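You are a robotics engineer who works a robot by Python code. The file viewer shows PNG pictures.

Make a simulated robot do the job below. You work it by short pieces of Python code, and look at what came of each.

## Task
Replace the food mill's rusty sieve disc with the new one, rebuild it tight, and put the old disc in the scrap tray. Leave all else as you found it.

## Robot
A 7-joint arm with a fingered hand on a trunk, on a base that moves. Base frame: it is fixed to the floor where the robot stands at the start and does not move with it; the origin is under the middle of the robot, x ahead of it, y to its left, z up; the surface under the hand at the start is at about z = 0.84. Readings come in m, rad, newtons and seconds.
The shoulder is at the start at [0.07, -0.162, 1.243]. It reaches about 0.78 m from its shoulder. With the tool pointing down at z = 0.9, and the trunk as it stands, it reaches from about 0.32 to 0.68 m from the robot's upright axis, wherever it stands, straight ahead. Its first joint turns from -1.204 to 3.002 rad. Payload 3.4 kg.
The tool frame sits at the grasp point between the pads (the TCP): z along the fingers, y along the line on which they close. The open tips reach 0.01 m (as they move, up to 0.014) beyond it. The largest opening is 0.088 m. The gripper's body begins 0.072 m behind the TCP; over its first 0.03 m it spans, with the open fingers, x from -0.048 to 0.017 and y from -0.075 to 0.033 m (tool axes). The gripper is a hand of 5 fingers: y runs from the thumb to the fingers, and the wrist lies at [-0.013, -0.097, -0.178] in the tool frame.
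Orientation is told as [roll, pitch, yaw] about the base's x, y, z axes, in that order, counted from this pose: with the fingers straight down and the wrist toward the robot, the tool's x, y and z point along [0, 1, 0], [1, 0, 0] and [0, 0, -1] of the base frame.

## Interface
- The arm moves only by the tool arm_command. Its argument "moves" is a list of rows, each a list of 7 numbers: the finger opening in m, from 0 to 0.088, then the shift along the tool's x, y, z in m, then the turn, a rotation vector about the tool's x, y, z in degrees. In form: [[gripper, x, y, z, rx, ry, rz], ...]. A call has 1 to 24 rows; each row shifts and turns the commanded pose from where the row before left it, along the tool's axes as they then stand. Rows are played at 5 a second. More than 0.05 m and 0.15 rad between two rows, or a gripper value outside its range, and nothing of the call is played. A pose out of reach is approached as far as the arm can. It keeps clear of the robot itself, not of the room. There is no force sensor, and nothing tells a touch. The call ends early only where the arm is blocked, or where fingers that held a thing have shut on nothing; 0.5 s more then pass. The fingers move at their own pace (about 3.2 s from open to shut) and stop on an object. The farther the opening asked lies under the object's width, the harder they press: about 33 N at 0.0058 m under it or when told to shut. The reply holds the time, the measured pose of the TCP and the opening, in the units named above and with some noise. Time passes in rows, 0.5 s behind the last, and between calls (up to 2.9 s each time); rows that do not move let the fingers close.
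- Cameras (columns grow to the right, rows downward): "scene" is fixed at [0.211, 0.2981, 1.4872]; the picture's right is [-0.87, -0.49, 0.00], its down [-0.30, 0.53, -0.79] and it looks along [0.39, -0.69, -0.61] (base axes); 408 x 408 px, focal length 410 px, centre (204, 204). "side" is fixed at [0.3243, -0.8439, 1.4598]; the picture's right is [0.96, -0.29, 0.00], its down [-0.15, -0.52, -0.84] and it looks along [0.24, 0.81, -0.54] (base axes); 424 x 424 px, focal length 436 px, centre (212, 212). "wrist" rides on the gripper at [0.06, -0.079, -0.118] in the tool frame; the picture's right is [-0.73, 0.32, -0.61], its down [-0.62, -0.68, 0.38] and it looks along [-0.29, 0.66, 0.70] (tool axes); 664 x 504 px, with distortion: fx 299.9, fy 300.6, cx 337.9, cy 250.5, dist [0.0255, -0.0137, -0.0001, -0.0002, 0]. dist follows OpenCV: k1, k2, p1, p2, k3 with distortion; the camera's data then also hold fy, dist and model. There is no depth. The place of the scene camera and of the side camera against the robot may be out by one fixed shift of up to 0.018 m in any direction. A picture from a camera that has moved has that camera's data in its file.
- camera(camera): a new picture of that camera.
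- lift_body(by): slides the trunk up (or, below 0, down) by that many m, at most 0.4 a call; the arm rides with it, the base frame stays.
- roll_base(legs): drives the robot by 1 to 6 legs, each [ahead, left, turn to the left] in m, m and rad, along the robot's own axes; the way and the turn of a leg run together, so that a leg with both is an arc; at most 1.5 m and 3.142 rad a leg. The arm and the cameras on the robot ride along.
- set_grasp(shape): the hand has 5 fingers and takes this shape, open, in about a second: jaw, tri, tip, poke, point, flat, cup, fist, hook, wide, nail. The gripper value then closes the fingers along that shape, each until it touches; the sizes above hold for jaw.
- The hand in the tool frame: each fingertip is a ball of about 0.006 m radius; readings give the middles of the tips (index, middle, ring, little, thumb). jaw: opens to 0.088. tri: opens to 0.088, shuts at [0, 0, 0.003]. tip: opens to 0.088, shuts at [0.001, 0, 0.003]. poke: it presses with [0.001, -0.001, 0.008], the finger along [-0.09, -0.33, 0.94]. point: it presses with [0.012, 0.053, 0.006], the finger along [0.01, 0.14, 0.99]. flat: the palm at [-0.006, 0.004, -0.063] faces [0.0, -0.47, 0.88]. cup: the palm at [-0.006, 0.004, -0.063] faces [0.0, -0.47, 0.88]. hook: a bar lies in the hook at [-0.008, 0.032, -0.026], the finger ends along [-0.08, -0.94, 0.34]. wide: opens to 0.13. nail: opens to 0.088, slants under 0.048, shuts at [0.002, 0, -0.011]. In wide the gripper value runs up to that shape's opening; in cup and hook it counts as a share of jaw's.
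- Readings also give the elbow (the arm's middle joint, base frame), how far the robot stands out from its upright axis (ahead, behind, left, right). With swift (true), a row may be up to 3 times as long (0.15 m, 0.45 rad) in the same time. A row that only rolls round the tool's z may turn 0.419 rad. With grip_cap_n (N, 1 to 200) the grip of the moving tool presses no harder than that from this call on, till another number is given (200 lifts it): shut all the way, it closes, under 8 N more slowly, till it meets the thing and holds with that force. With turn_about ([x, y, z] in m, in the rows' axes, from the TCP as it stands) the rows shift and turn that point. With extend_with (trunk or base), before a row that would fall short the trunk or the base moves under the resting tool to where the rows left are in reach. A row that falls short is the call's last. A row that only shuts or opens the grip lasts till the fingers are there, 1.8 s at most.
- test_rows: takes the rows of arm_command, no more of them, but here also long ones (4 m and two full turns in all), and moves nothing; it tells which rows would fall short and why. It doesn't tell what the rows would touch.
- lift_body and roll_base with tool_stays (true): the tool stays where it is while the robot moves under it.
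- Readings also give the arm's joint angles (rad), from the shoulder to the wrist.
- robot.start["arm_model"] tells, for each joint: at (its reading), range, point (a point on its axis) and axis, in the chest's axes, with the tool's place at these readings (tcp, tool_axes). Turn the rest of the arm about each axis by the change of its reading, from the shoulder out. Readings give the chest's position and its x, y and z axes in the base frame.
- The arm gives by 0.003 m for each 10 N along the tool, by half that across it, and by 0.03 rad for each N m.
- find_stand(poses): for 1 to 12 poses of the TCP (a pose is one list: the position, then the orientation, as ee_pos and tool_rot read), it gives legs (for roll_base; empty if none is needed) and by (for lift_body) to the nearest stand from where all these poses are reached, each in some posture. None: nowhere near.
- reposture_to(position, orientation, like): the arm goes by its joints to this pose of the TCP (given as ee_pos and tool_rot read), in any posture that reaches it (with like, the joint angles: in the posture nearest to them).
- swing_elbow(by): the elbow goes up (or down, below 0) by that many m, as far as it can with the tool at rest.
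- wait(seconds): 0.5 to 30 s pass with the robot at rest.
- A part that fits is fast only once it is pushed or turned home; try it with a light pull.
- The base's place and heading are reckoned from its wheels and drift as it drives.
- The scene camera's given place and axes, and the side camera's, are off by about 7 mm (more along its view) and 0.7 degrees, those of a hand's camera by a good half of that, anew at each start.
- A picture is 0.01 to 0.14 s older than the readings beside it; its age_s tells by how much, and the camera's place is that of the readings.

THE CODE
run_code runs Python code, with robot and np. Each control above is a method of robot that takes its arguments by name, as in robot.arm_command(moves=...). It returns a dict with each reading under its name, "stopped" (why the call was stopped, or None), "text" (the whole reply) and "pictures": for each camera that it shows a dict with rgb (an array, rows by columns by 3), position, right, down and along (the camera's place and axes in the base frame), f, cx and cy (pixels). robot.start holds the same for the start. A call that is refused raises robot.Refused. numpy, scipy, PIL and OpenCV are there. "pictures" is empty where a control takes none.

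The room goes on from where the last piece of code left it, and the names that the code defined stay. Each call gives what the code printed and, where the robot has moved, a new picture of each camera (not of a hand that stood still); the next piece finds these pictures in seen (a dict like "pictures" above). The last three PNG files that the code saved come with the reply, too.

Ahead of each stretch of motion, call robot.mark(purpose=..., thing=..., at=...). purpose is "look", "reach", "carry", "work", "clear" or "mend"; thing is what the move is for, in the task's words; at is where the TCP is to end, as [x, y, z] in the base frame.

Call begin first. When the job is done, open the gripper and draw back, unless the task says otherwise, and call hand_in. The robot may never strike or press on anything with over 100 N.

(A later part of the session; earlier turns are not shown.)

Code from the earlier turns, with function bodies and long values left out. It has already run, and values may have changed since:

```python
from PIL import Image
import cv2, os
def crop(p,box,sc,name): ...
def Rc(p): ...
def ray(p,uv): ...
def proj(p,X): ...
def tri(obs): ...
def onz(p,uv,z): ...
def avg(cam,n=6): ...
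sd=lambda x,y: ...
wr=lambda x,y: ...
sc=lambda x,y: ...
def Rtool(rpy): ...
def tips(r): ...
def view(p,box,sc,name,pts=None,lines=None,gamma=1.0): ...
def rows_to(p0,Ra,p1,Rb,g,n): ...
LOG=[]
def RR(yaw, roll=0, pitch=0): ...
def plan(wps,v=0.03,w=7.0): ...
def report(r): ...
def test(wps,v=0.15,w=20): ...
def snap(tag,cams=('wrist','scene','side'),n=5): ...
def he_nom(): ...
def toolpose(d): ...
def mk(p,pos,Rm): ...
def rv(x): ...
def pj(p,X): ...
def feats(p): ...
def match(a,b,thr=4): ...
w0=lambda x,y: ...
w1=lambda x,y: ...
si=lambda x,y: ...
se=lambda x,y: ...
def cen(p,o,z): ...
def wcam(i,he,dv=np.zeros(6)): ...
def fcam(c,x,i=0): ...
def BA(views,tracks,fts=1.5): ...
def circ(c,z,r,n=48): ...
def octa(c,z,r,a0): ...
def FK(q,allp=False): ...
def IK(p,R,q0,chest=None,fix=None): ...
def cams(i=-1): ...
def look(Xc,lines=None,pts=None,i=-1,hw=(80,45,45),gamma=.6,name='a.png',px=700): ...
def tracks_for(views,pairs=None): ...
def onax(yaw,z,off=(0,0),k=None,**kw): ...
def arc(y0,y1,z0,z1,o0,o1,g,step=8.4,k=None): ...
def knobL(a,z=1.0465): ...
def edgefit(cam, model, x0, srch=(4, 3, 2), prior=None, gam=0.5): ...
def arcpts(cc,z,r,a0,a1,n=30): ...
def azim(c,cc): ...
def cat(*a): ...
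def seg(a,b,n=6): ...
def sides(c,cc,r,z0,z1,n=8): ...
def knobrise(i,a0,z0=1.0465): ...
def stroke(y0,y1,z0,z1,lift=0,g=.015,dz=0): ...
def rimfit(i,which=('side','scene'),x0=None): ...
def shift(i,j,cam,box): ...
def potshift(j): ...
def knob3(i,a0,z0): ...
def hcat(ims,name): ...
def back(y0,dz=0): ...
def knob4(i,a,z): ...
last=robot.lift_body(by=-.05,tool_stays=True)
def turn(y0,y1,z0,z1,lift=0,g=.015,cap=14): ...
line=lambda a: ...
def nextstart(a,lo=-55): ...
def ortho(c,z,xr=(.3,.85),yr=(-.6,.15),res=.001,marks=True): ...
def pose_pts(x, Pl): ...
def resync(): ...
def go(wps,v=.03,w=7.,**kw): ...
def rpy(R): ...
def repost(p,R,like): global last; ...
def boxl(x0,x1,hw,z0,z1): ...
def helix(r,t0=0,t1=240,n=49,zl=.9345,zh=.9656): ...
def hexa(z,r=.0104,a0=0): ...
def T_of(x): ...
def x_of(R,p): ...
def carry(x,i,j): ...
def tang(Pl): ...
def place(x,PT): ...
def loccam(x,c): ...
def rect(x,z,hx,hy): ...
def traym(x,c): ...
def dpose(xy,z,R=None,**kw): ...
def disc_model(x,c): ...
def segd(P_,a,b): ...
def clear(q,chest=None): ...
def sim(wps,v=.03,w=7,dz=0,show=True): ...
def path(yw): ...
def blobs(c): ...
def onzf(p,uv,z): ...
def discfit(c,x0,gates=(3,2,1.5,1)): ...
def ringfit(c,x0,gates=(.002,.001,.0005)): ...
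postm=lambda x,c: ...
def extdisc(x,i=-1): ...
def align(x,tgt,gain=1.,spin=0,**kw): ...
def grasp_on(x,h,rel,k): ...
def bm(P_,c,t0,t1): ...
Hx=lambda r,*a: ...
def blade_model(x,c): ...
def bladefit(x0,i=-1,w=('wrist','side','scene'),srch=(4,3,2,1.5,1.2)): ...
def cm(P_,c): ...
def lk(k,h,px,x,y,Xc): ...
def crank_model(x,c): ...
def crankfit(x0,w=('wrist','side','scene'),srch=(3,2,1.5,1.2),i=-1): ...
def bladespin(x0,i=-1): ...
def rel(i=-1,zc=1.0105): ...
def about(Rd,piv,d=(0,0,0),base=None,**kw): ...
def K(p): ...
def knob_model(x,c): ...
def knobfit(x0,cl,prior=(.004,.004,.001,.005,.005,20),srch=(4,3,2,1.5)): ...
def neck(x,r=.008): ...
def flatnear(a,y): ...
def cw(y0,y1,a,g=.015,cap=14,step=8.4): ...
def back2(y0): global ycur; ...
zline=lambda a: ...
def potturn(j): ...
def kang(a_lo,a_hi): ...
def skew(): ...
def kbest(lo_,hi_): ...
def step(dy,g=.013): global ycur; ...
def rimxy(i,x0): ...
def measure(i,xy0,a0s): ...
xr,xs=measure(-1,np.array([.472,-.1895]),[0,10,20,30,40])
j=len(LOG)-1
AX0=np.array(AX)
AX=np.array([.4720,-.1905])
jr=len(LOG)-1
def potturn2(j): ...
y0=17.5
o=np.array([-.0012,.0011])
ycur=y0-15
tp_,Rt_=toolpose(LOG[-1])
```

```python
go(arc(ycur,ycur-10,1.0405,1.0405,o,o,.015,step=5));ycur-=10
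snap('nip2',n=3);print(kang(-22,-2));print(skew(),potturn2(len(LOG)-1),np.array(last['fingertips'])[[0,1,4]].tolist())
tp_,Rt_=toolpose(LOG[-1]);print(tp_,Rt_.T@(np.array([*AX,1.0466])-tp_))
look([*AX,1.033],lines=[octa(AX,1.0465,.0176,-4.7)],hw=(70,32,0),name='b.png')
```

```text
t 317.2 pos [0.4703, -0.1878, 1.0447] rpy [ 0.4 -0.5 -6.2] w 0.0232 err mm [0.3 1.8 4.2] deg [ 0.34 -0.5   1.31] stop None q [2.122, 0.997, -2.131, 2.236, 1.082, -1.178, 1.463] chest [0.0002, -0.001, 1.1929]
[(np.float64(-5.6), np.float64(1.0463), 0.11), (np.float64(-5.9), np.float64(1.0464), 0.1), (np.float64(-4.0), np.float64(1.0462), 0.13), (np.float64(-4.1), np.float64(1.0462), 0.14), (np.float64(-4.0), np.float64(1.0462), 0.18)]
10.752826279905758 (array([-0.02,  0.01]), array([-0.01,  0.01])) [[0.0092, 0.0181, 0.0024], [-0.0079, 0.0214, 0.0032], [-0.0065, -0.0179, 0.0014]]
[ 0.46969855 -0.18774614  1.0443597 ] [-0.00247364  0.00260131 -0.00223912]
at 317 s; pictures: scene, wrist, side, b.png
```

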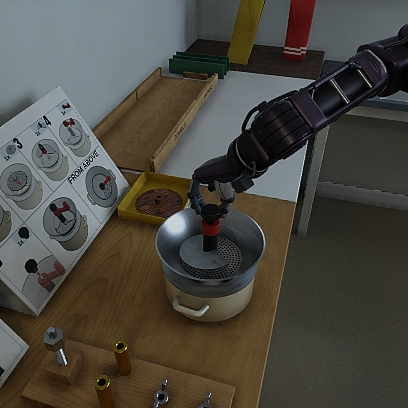

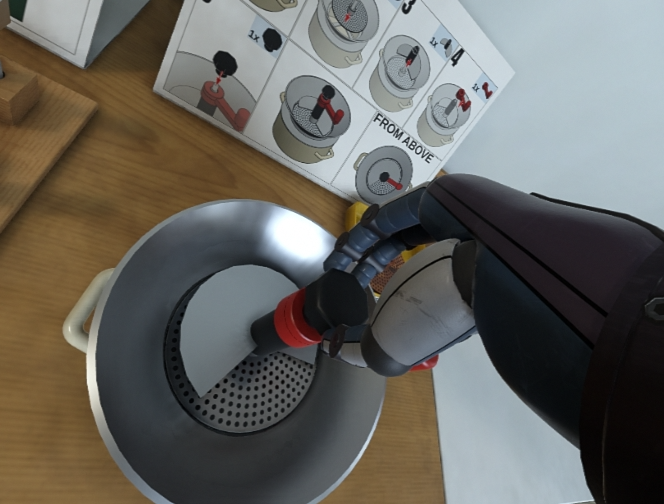

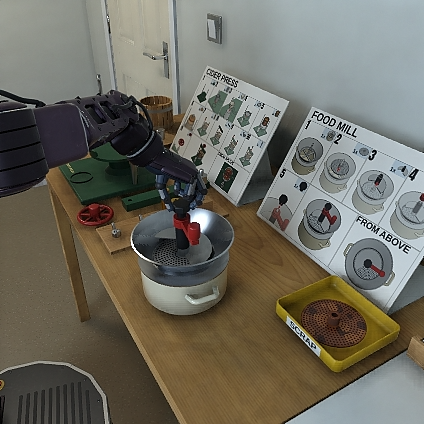

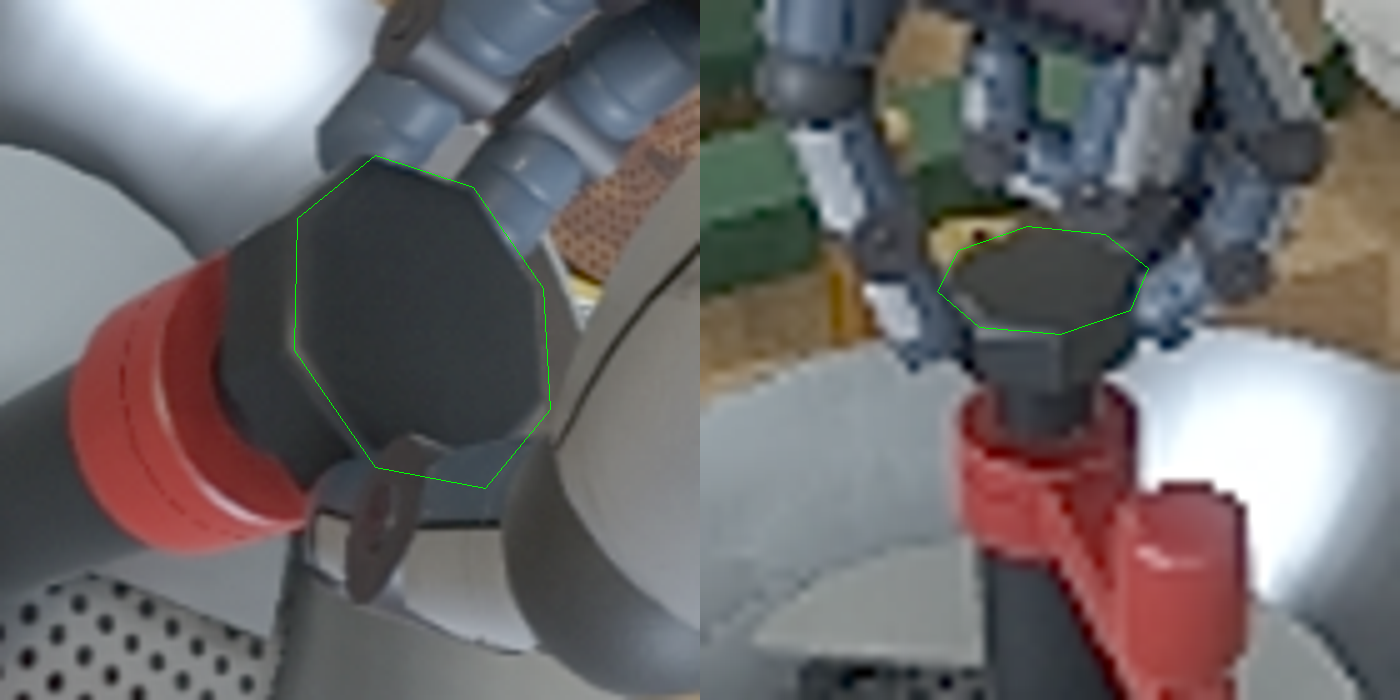

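```python
W=[dict(g=.056,n=1),dict(d=[0,0,.04],n=2),dict(p=[.455,-.215,1.11],R=RR(0),g=.07,n=2),dict(p=[.42,-.30,1.135],R=RR(12),n=3)]
test(W)
robot.mark(purpose='clear',thing='knob',at=[0.42,-0.30,1.135])
go(W)
snap('final',n=8);j=len(LOG)-1
print(potturn2(j))
look([*AX,1.0],hw=(0,70,70),name='b.png')
im=Image.new('RGB',(848*2,848*2))
for r_,i in enumerate((0,j)):
    for c_,cam in enumerate(('scene','side')):
        a_=(255*(LOG[i][cam]['rgb']/255.)**.7).astype(np.uint8);im.paste(Image.fromarray(a_).resize((848,848),Image.BICUBIC),(848*c_,848*r_))
im.save('c.png')
```

```text
every row is in reach
t 320.2 pos [0.418, -0.2996, 1.1399] rpy [ 0.1 -0.2 12.4] w 0.0698 err mm [-2.   0.4  4.9] deg [ 0.16 -0.2   0.43] stop None q [2.426, 1.463, -2.004, 2.124, 1.583, -1.297, 0.468] chest [-0.0004, -0.0029, 1.1929]
(array([-0.01,  0.01]), array([-0.01,  0.02]))
at 320 s; pictures: scene, wrist, side, b.png, c.png
```

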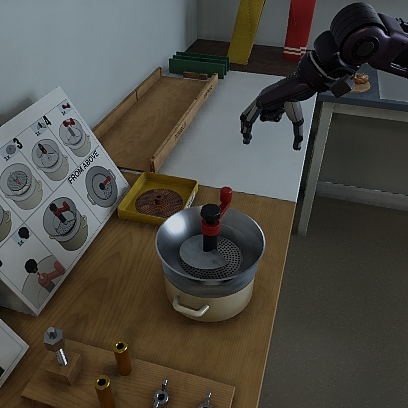

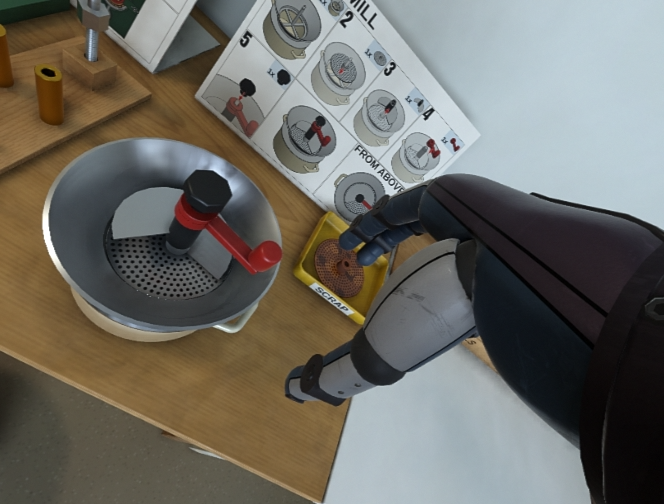

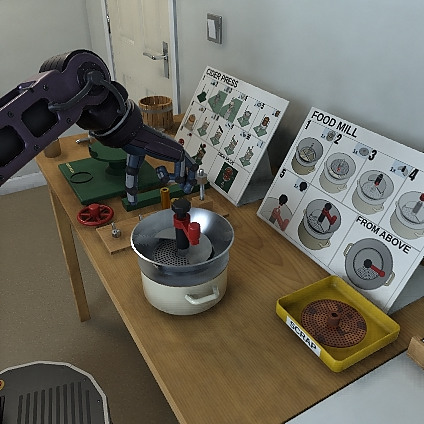

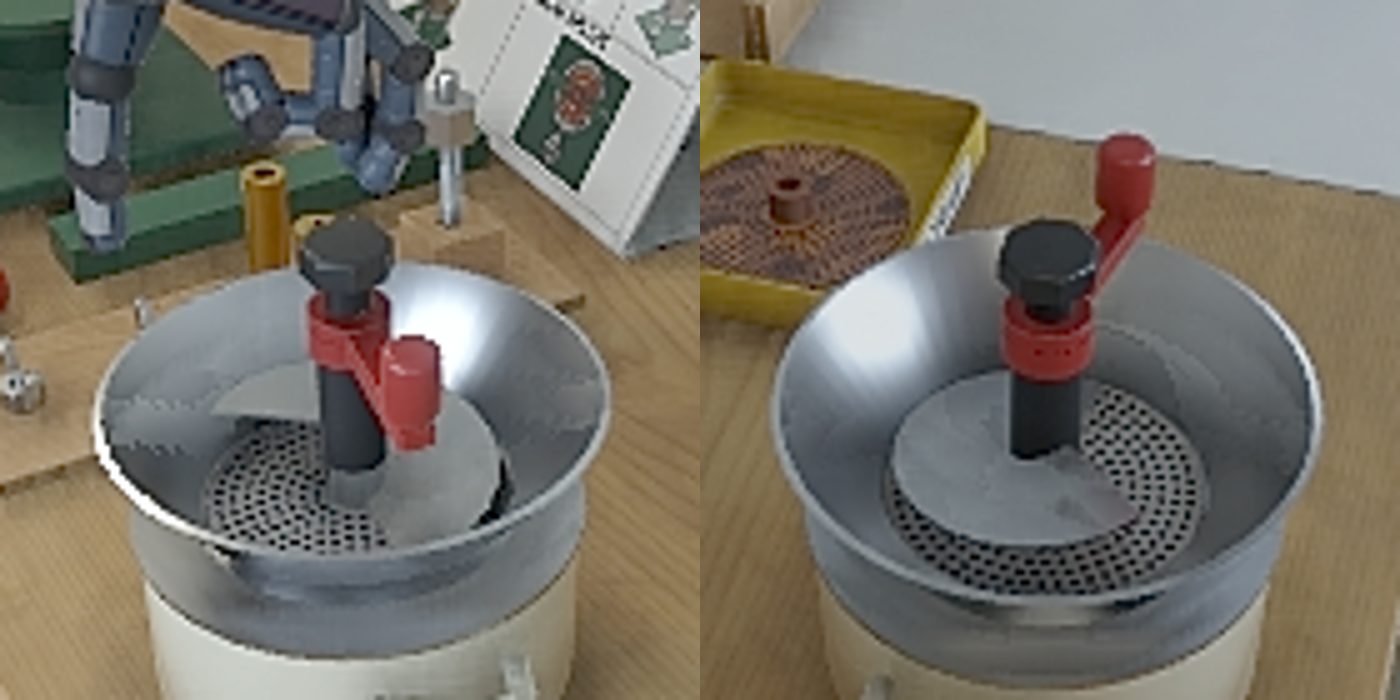

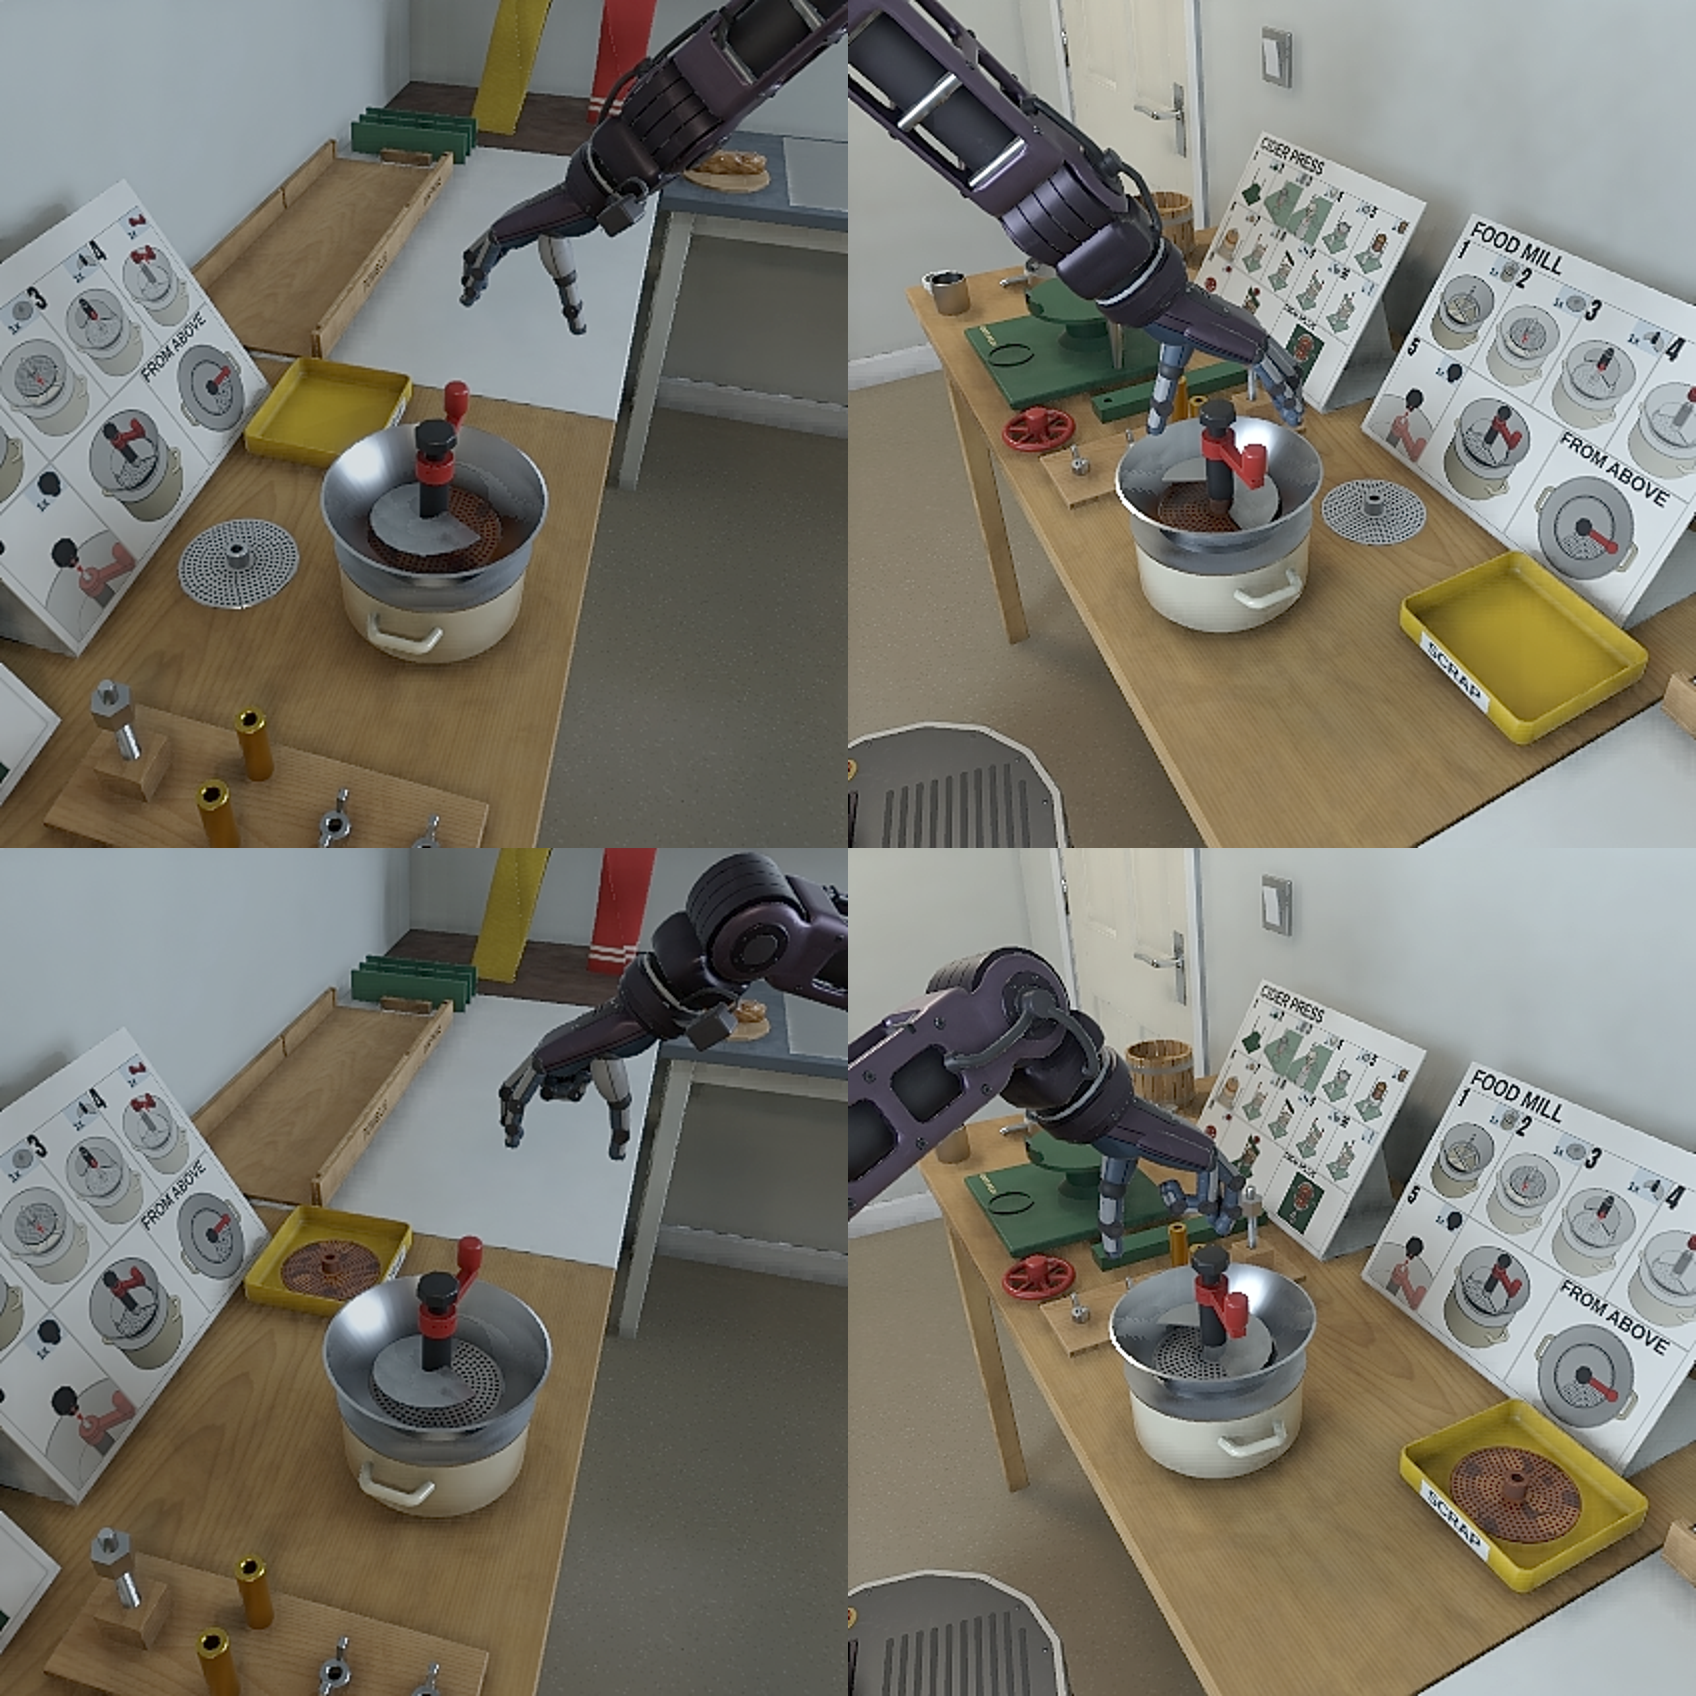

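View /workdir/runs/start0/c.png

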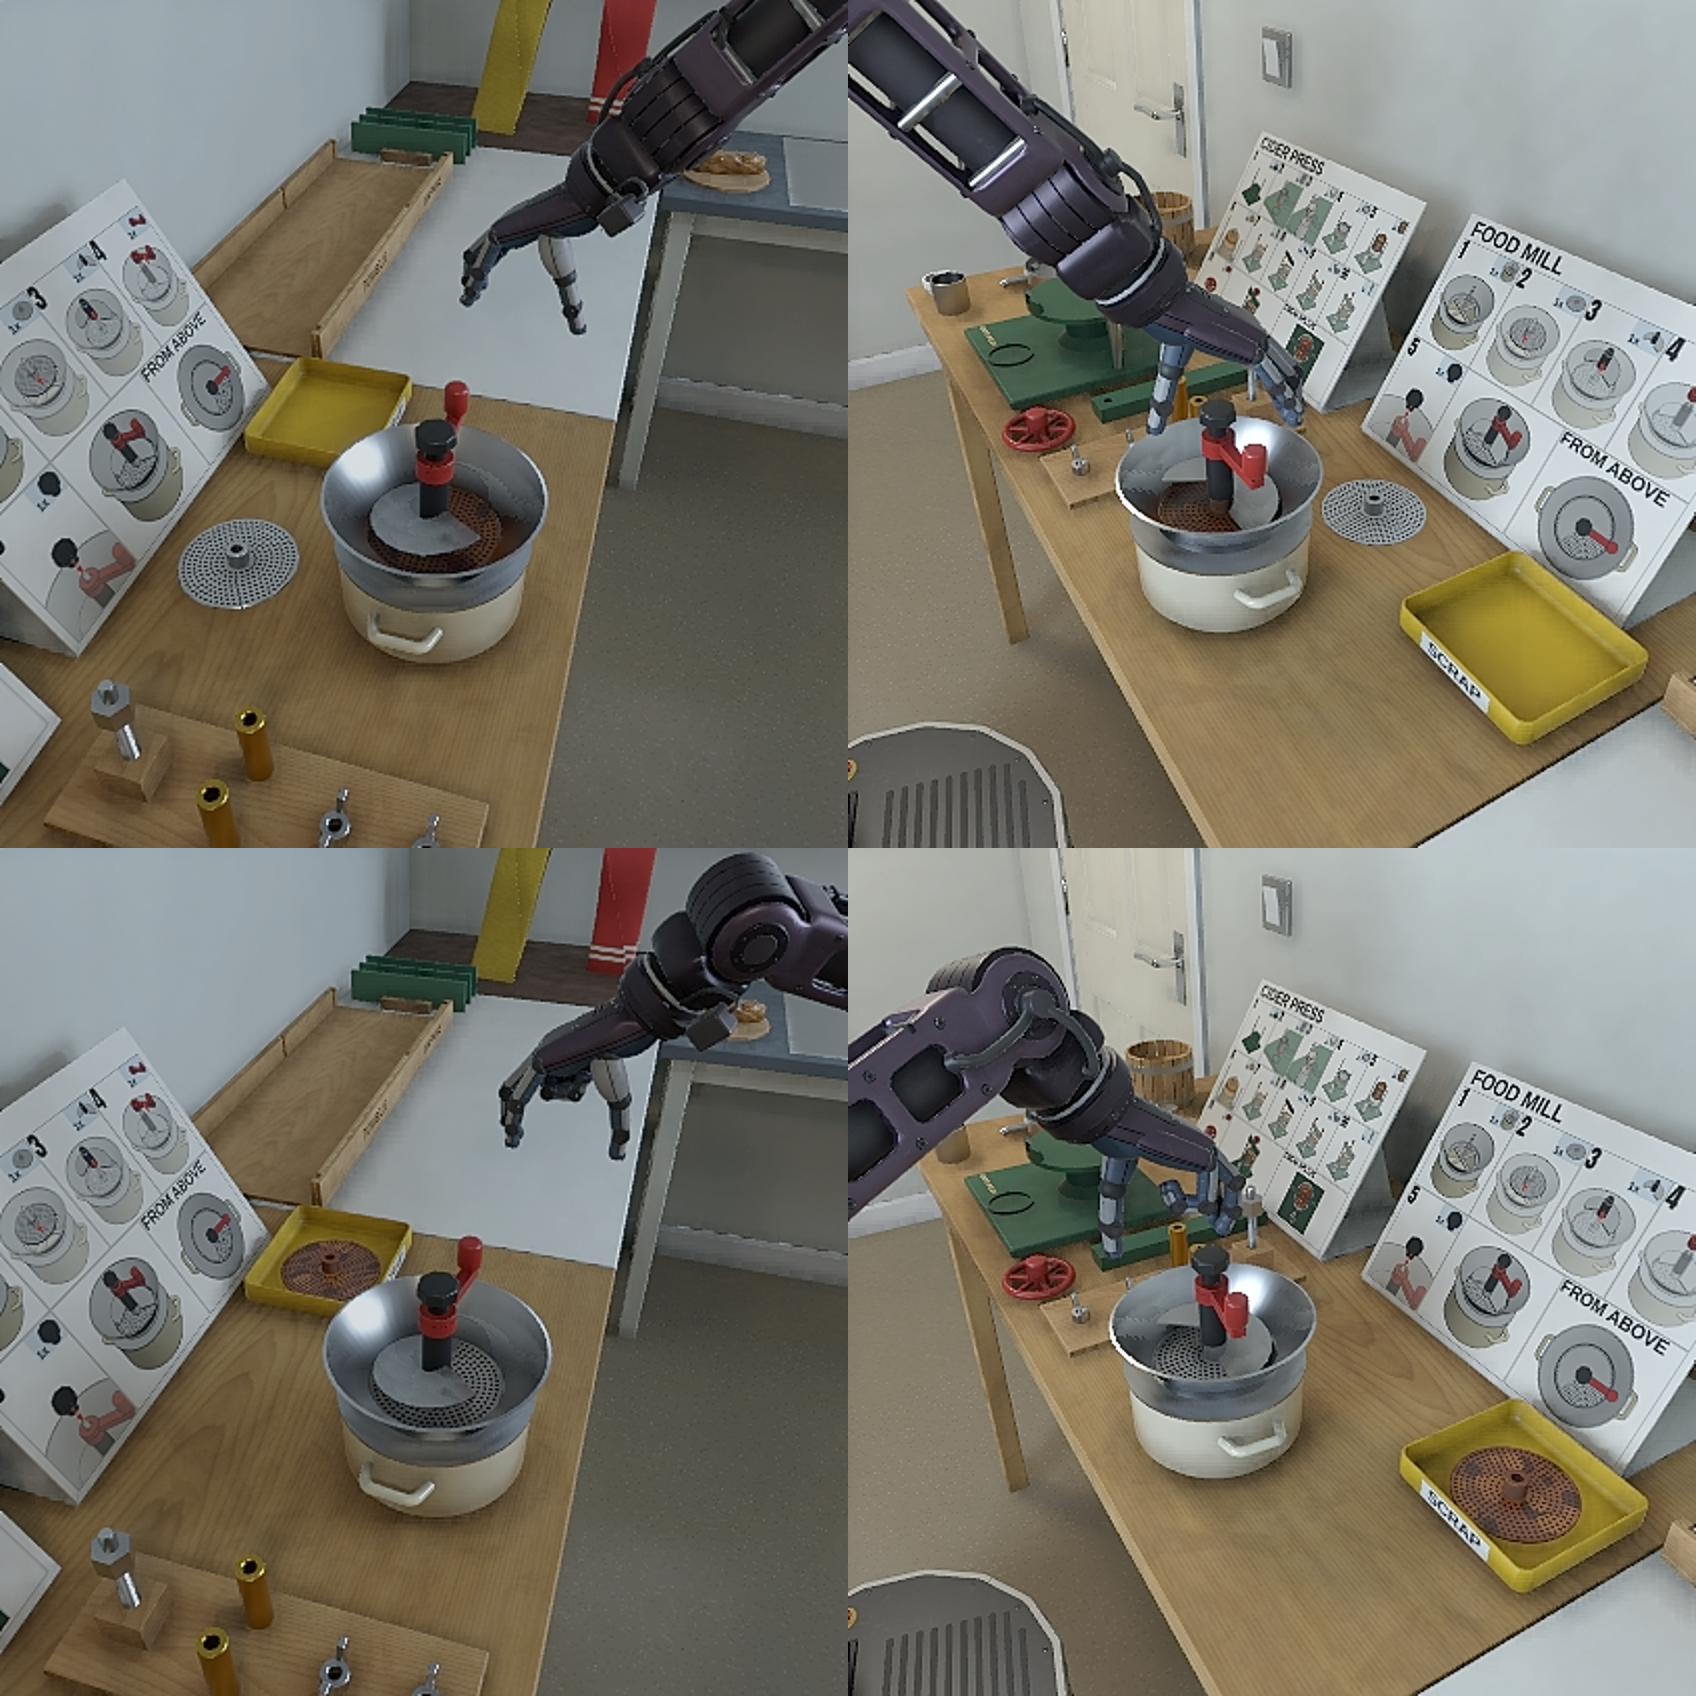

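```python
c=cams(-1)
xk=knobfit([*AX,1.0465,0,0,-5],[c['wrist'],c['side'],c['scene']],prior=(.004,.004,.004,.001,.001,20))
x_=crankfit(np.array([*AX,1.0013,.0,.0,-89]),w=('side','scene'))
x_=crankfit(np.array([*AX0,1.0013,.0,.0,-77]),w=('side','scene'),i=0)
```

```text
knob [ 0.4719 -0.1894  1.0469] tilt [0. 0.] spin -4.3 0.19
('side', 'scene') [ 0.4725 -0.1891  1.0003] tilt [-0.35  4.42] spin -87.8 0.16
('side', 'scene') [ 0.4772 -0.1957  1.0013] tilt [-0.54  1.47] spin -78.3 0.15
at 320 s; pictures: none, as the robot has not moved
```

Request:
hand_in()

```text
Handed in.
```

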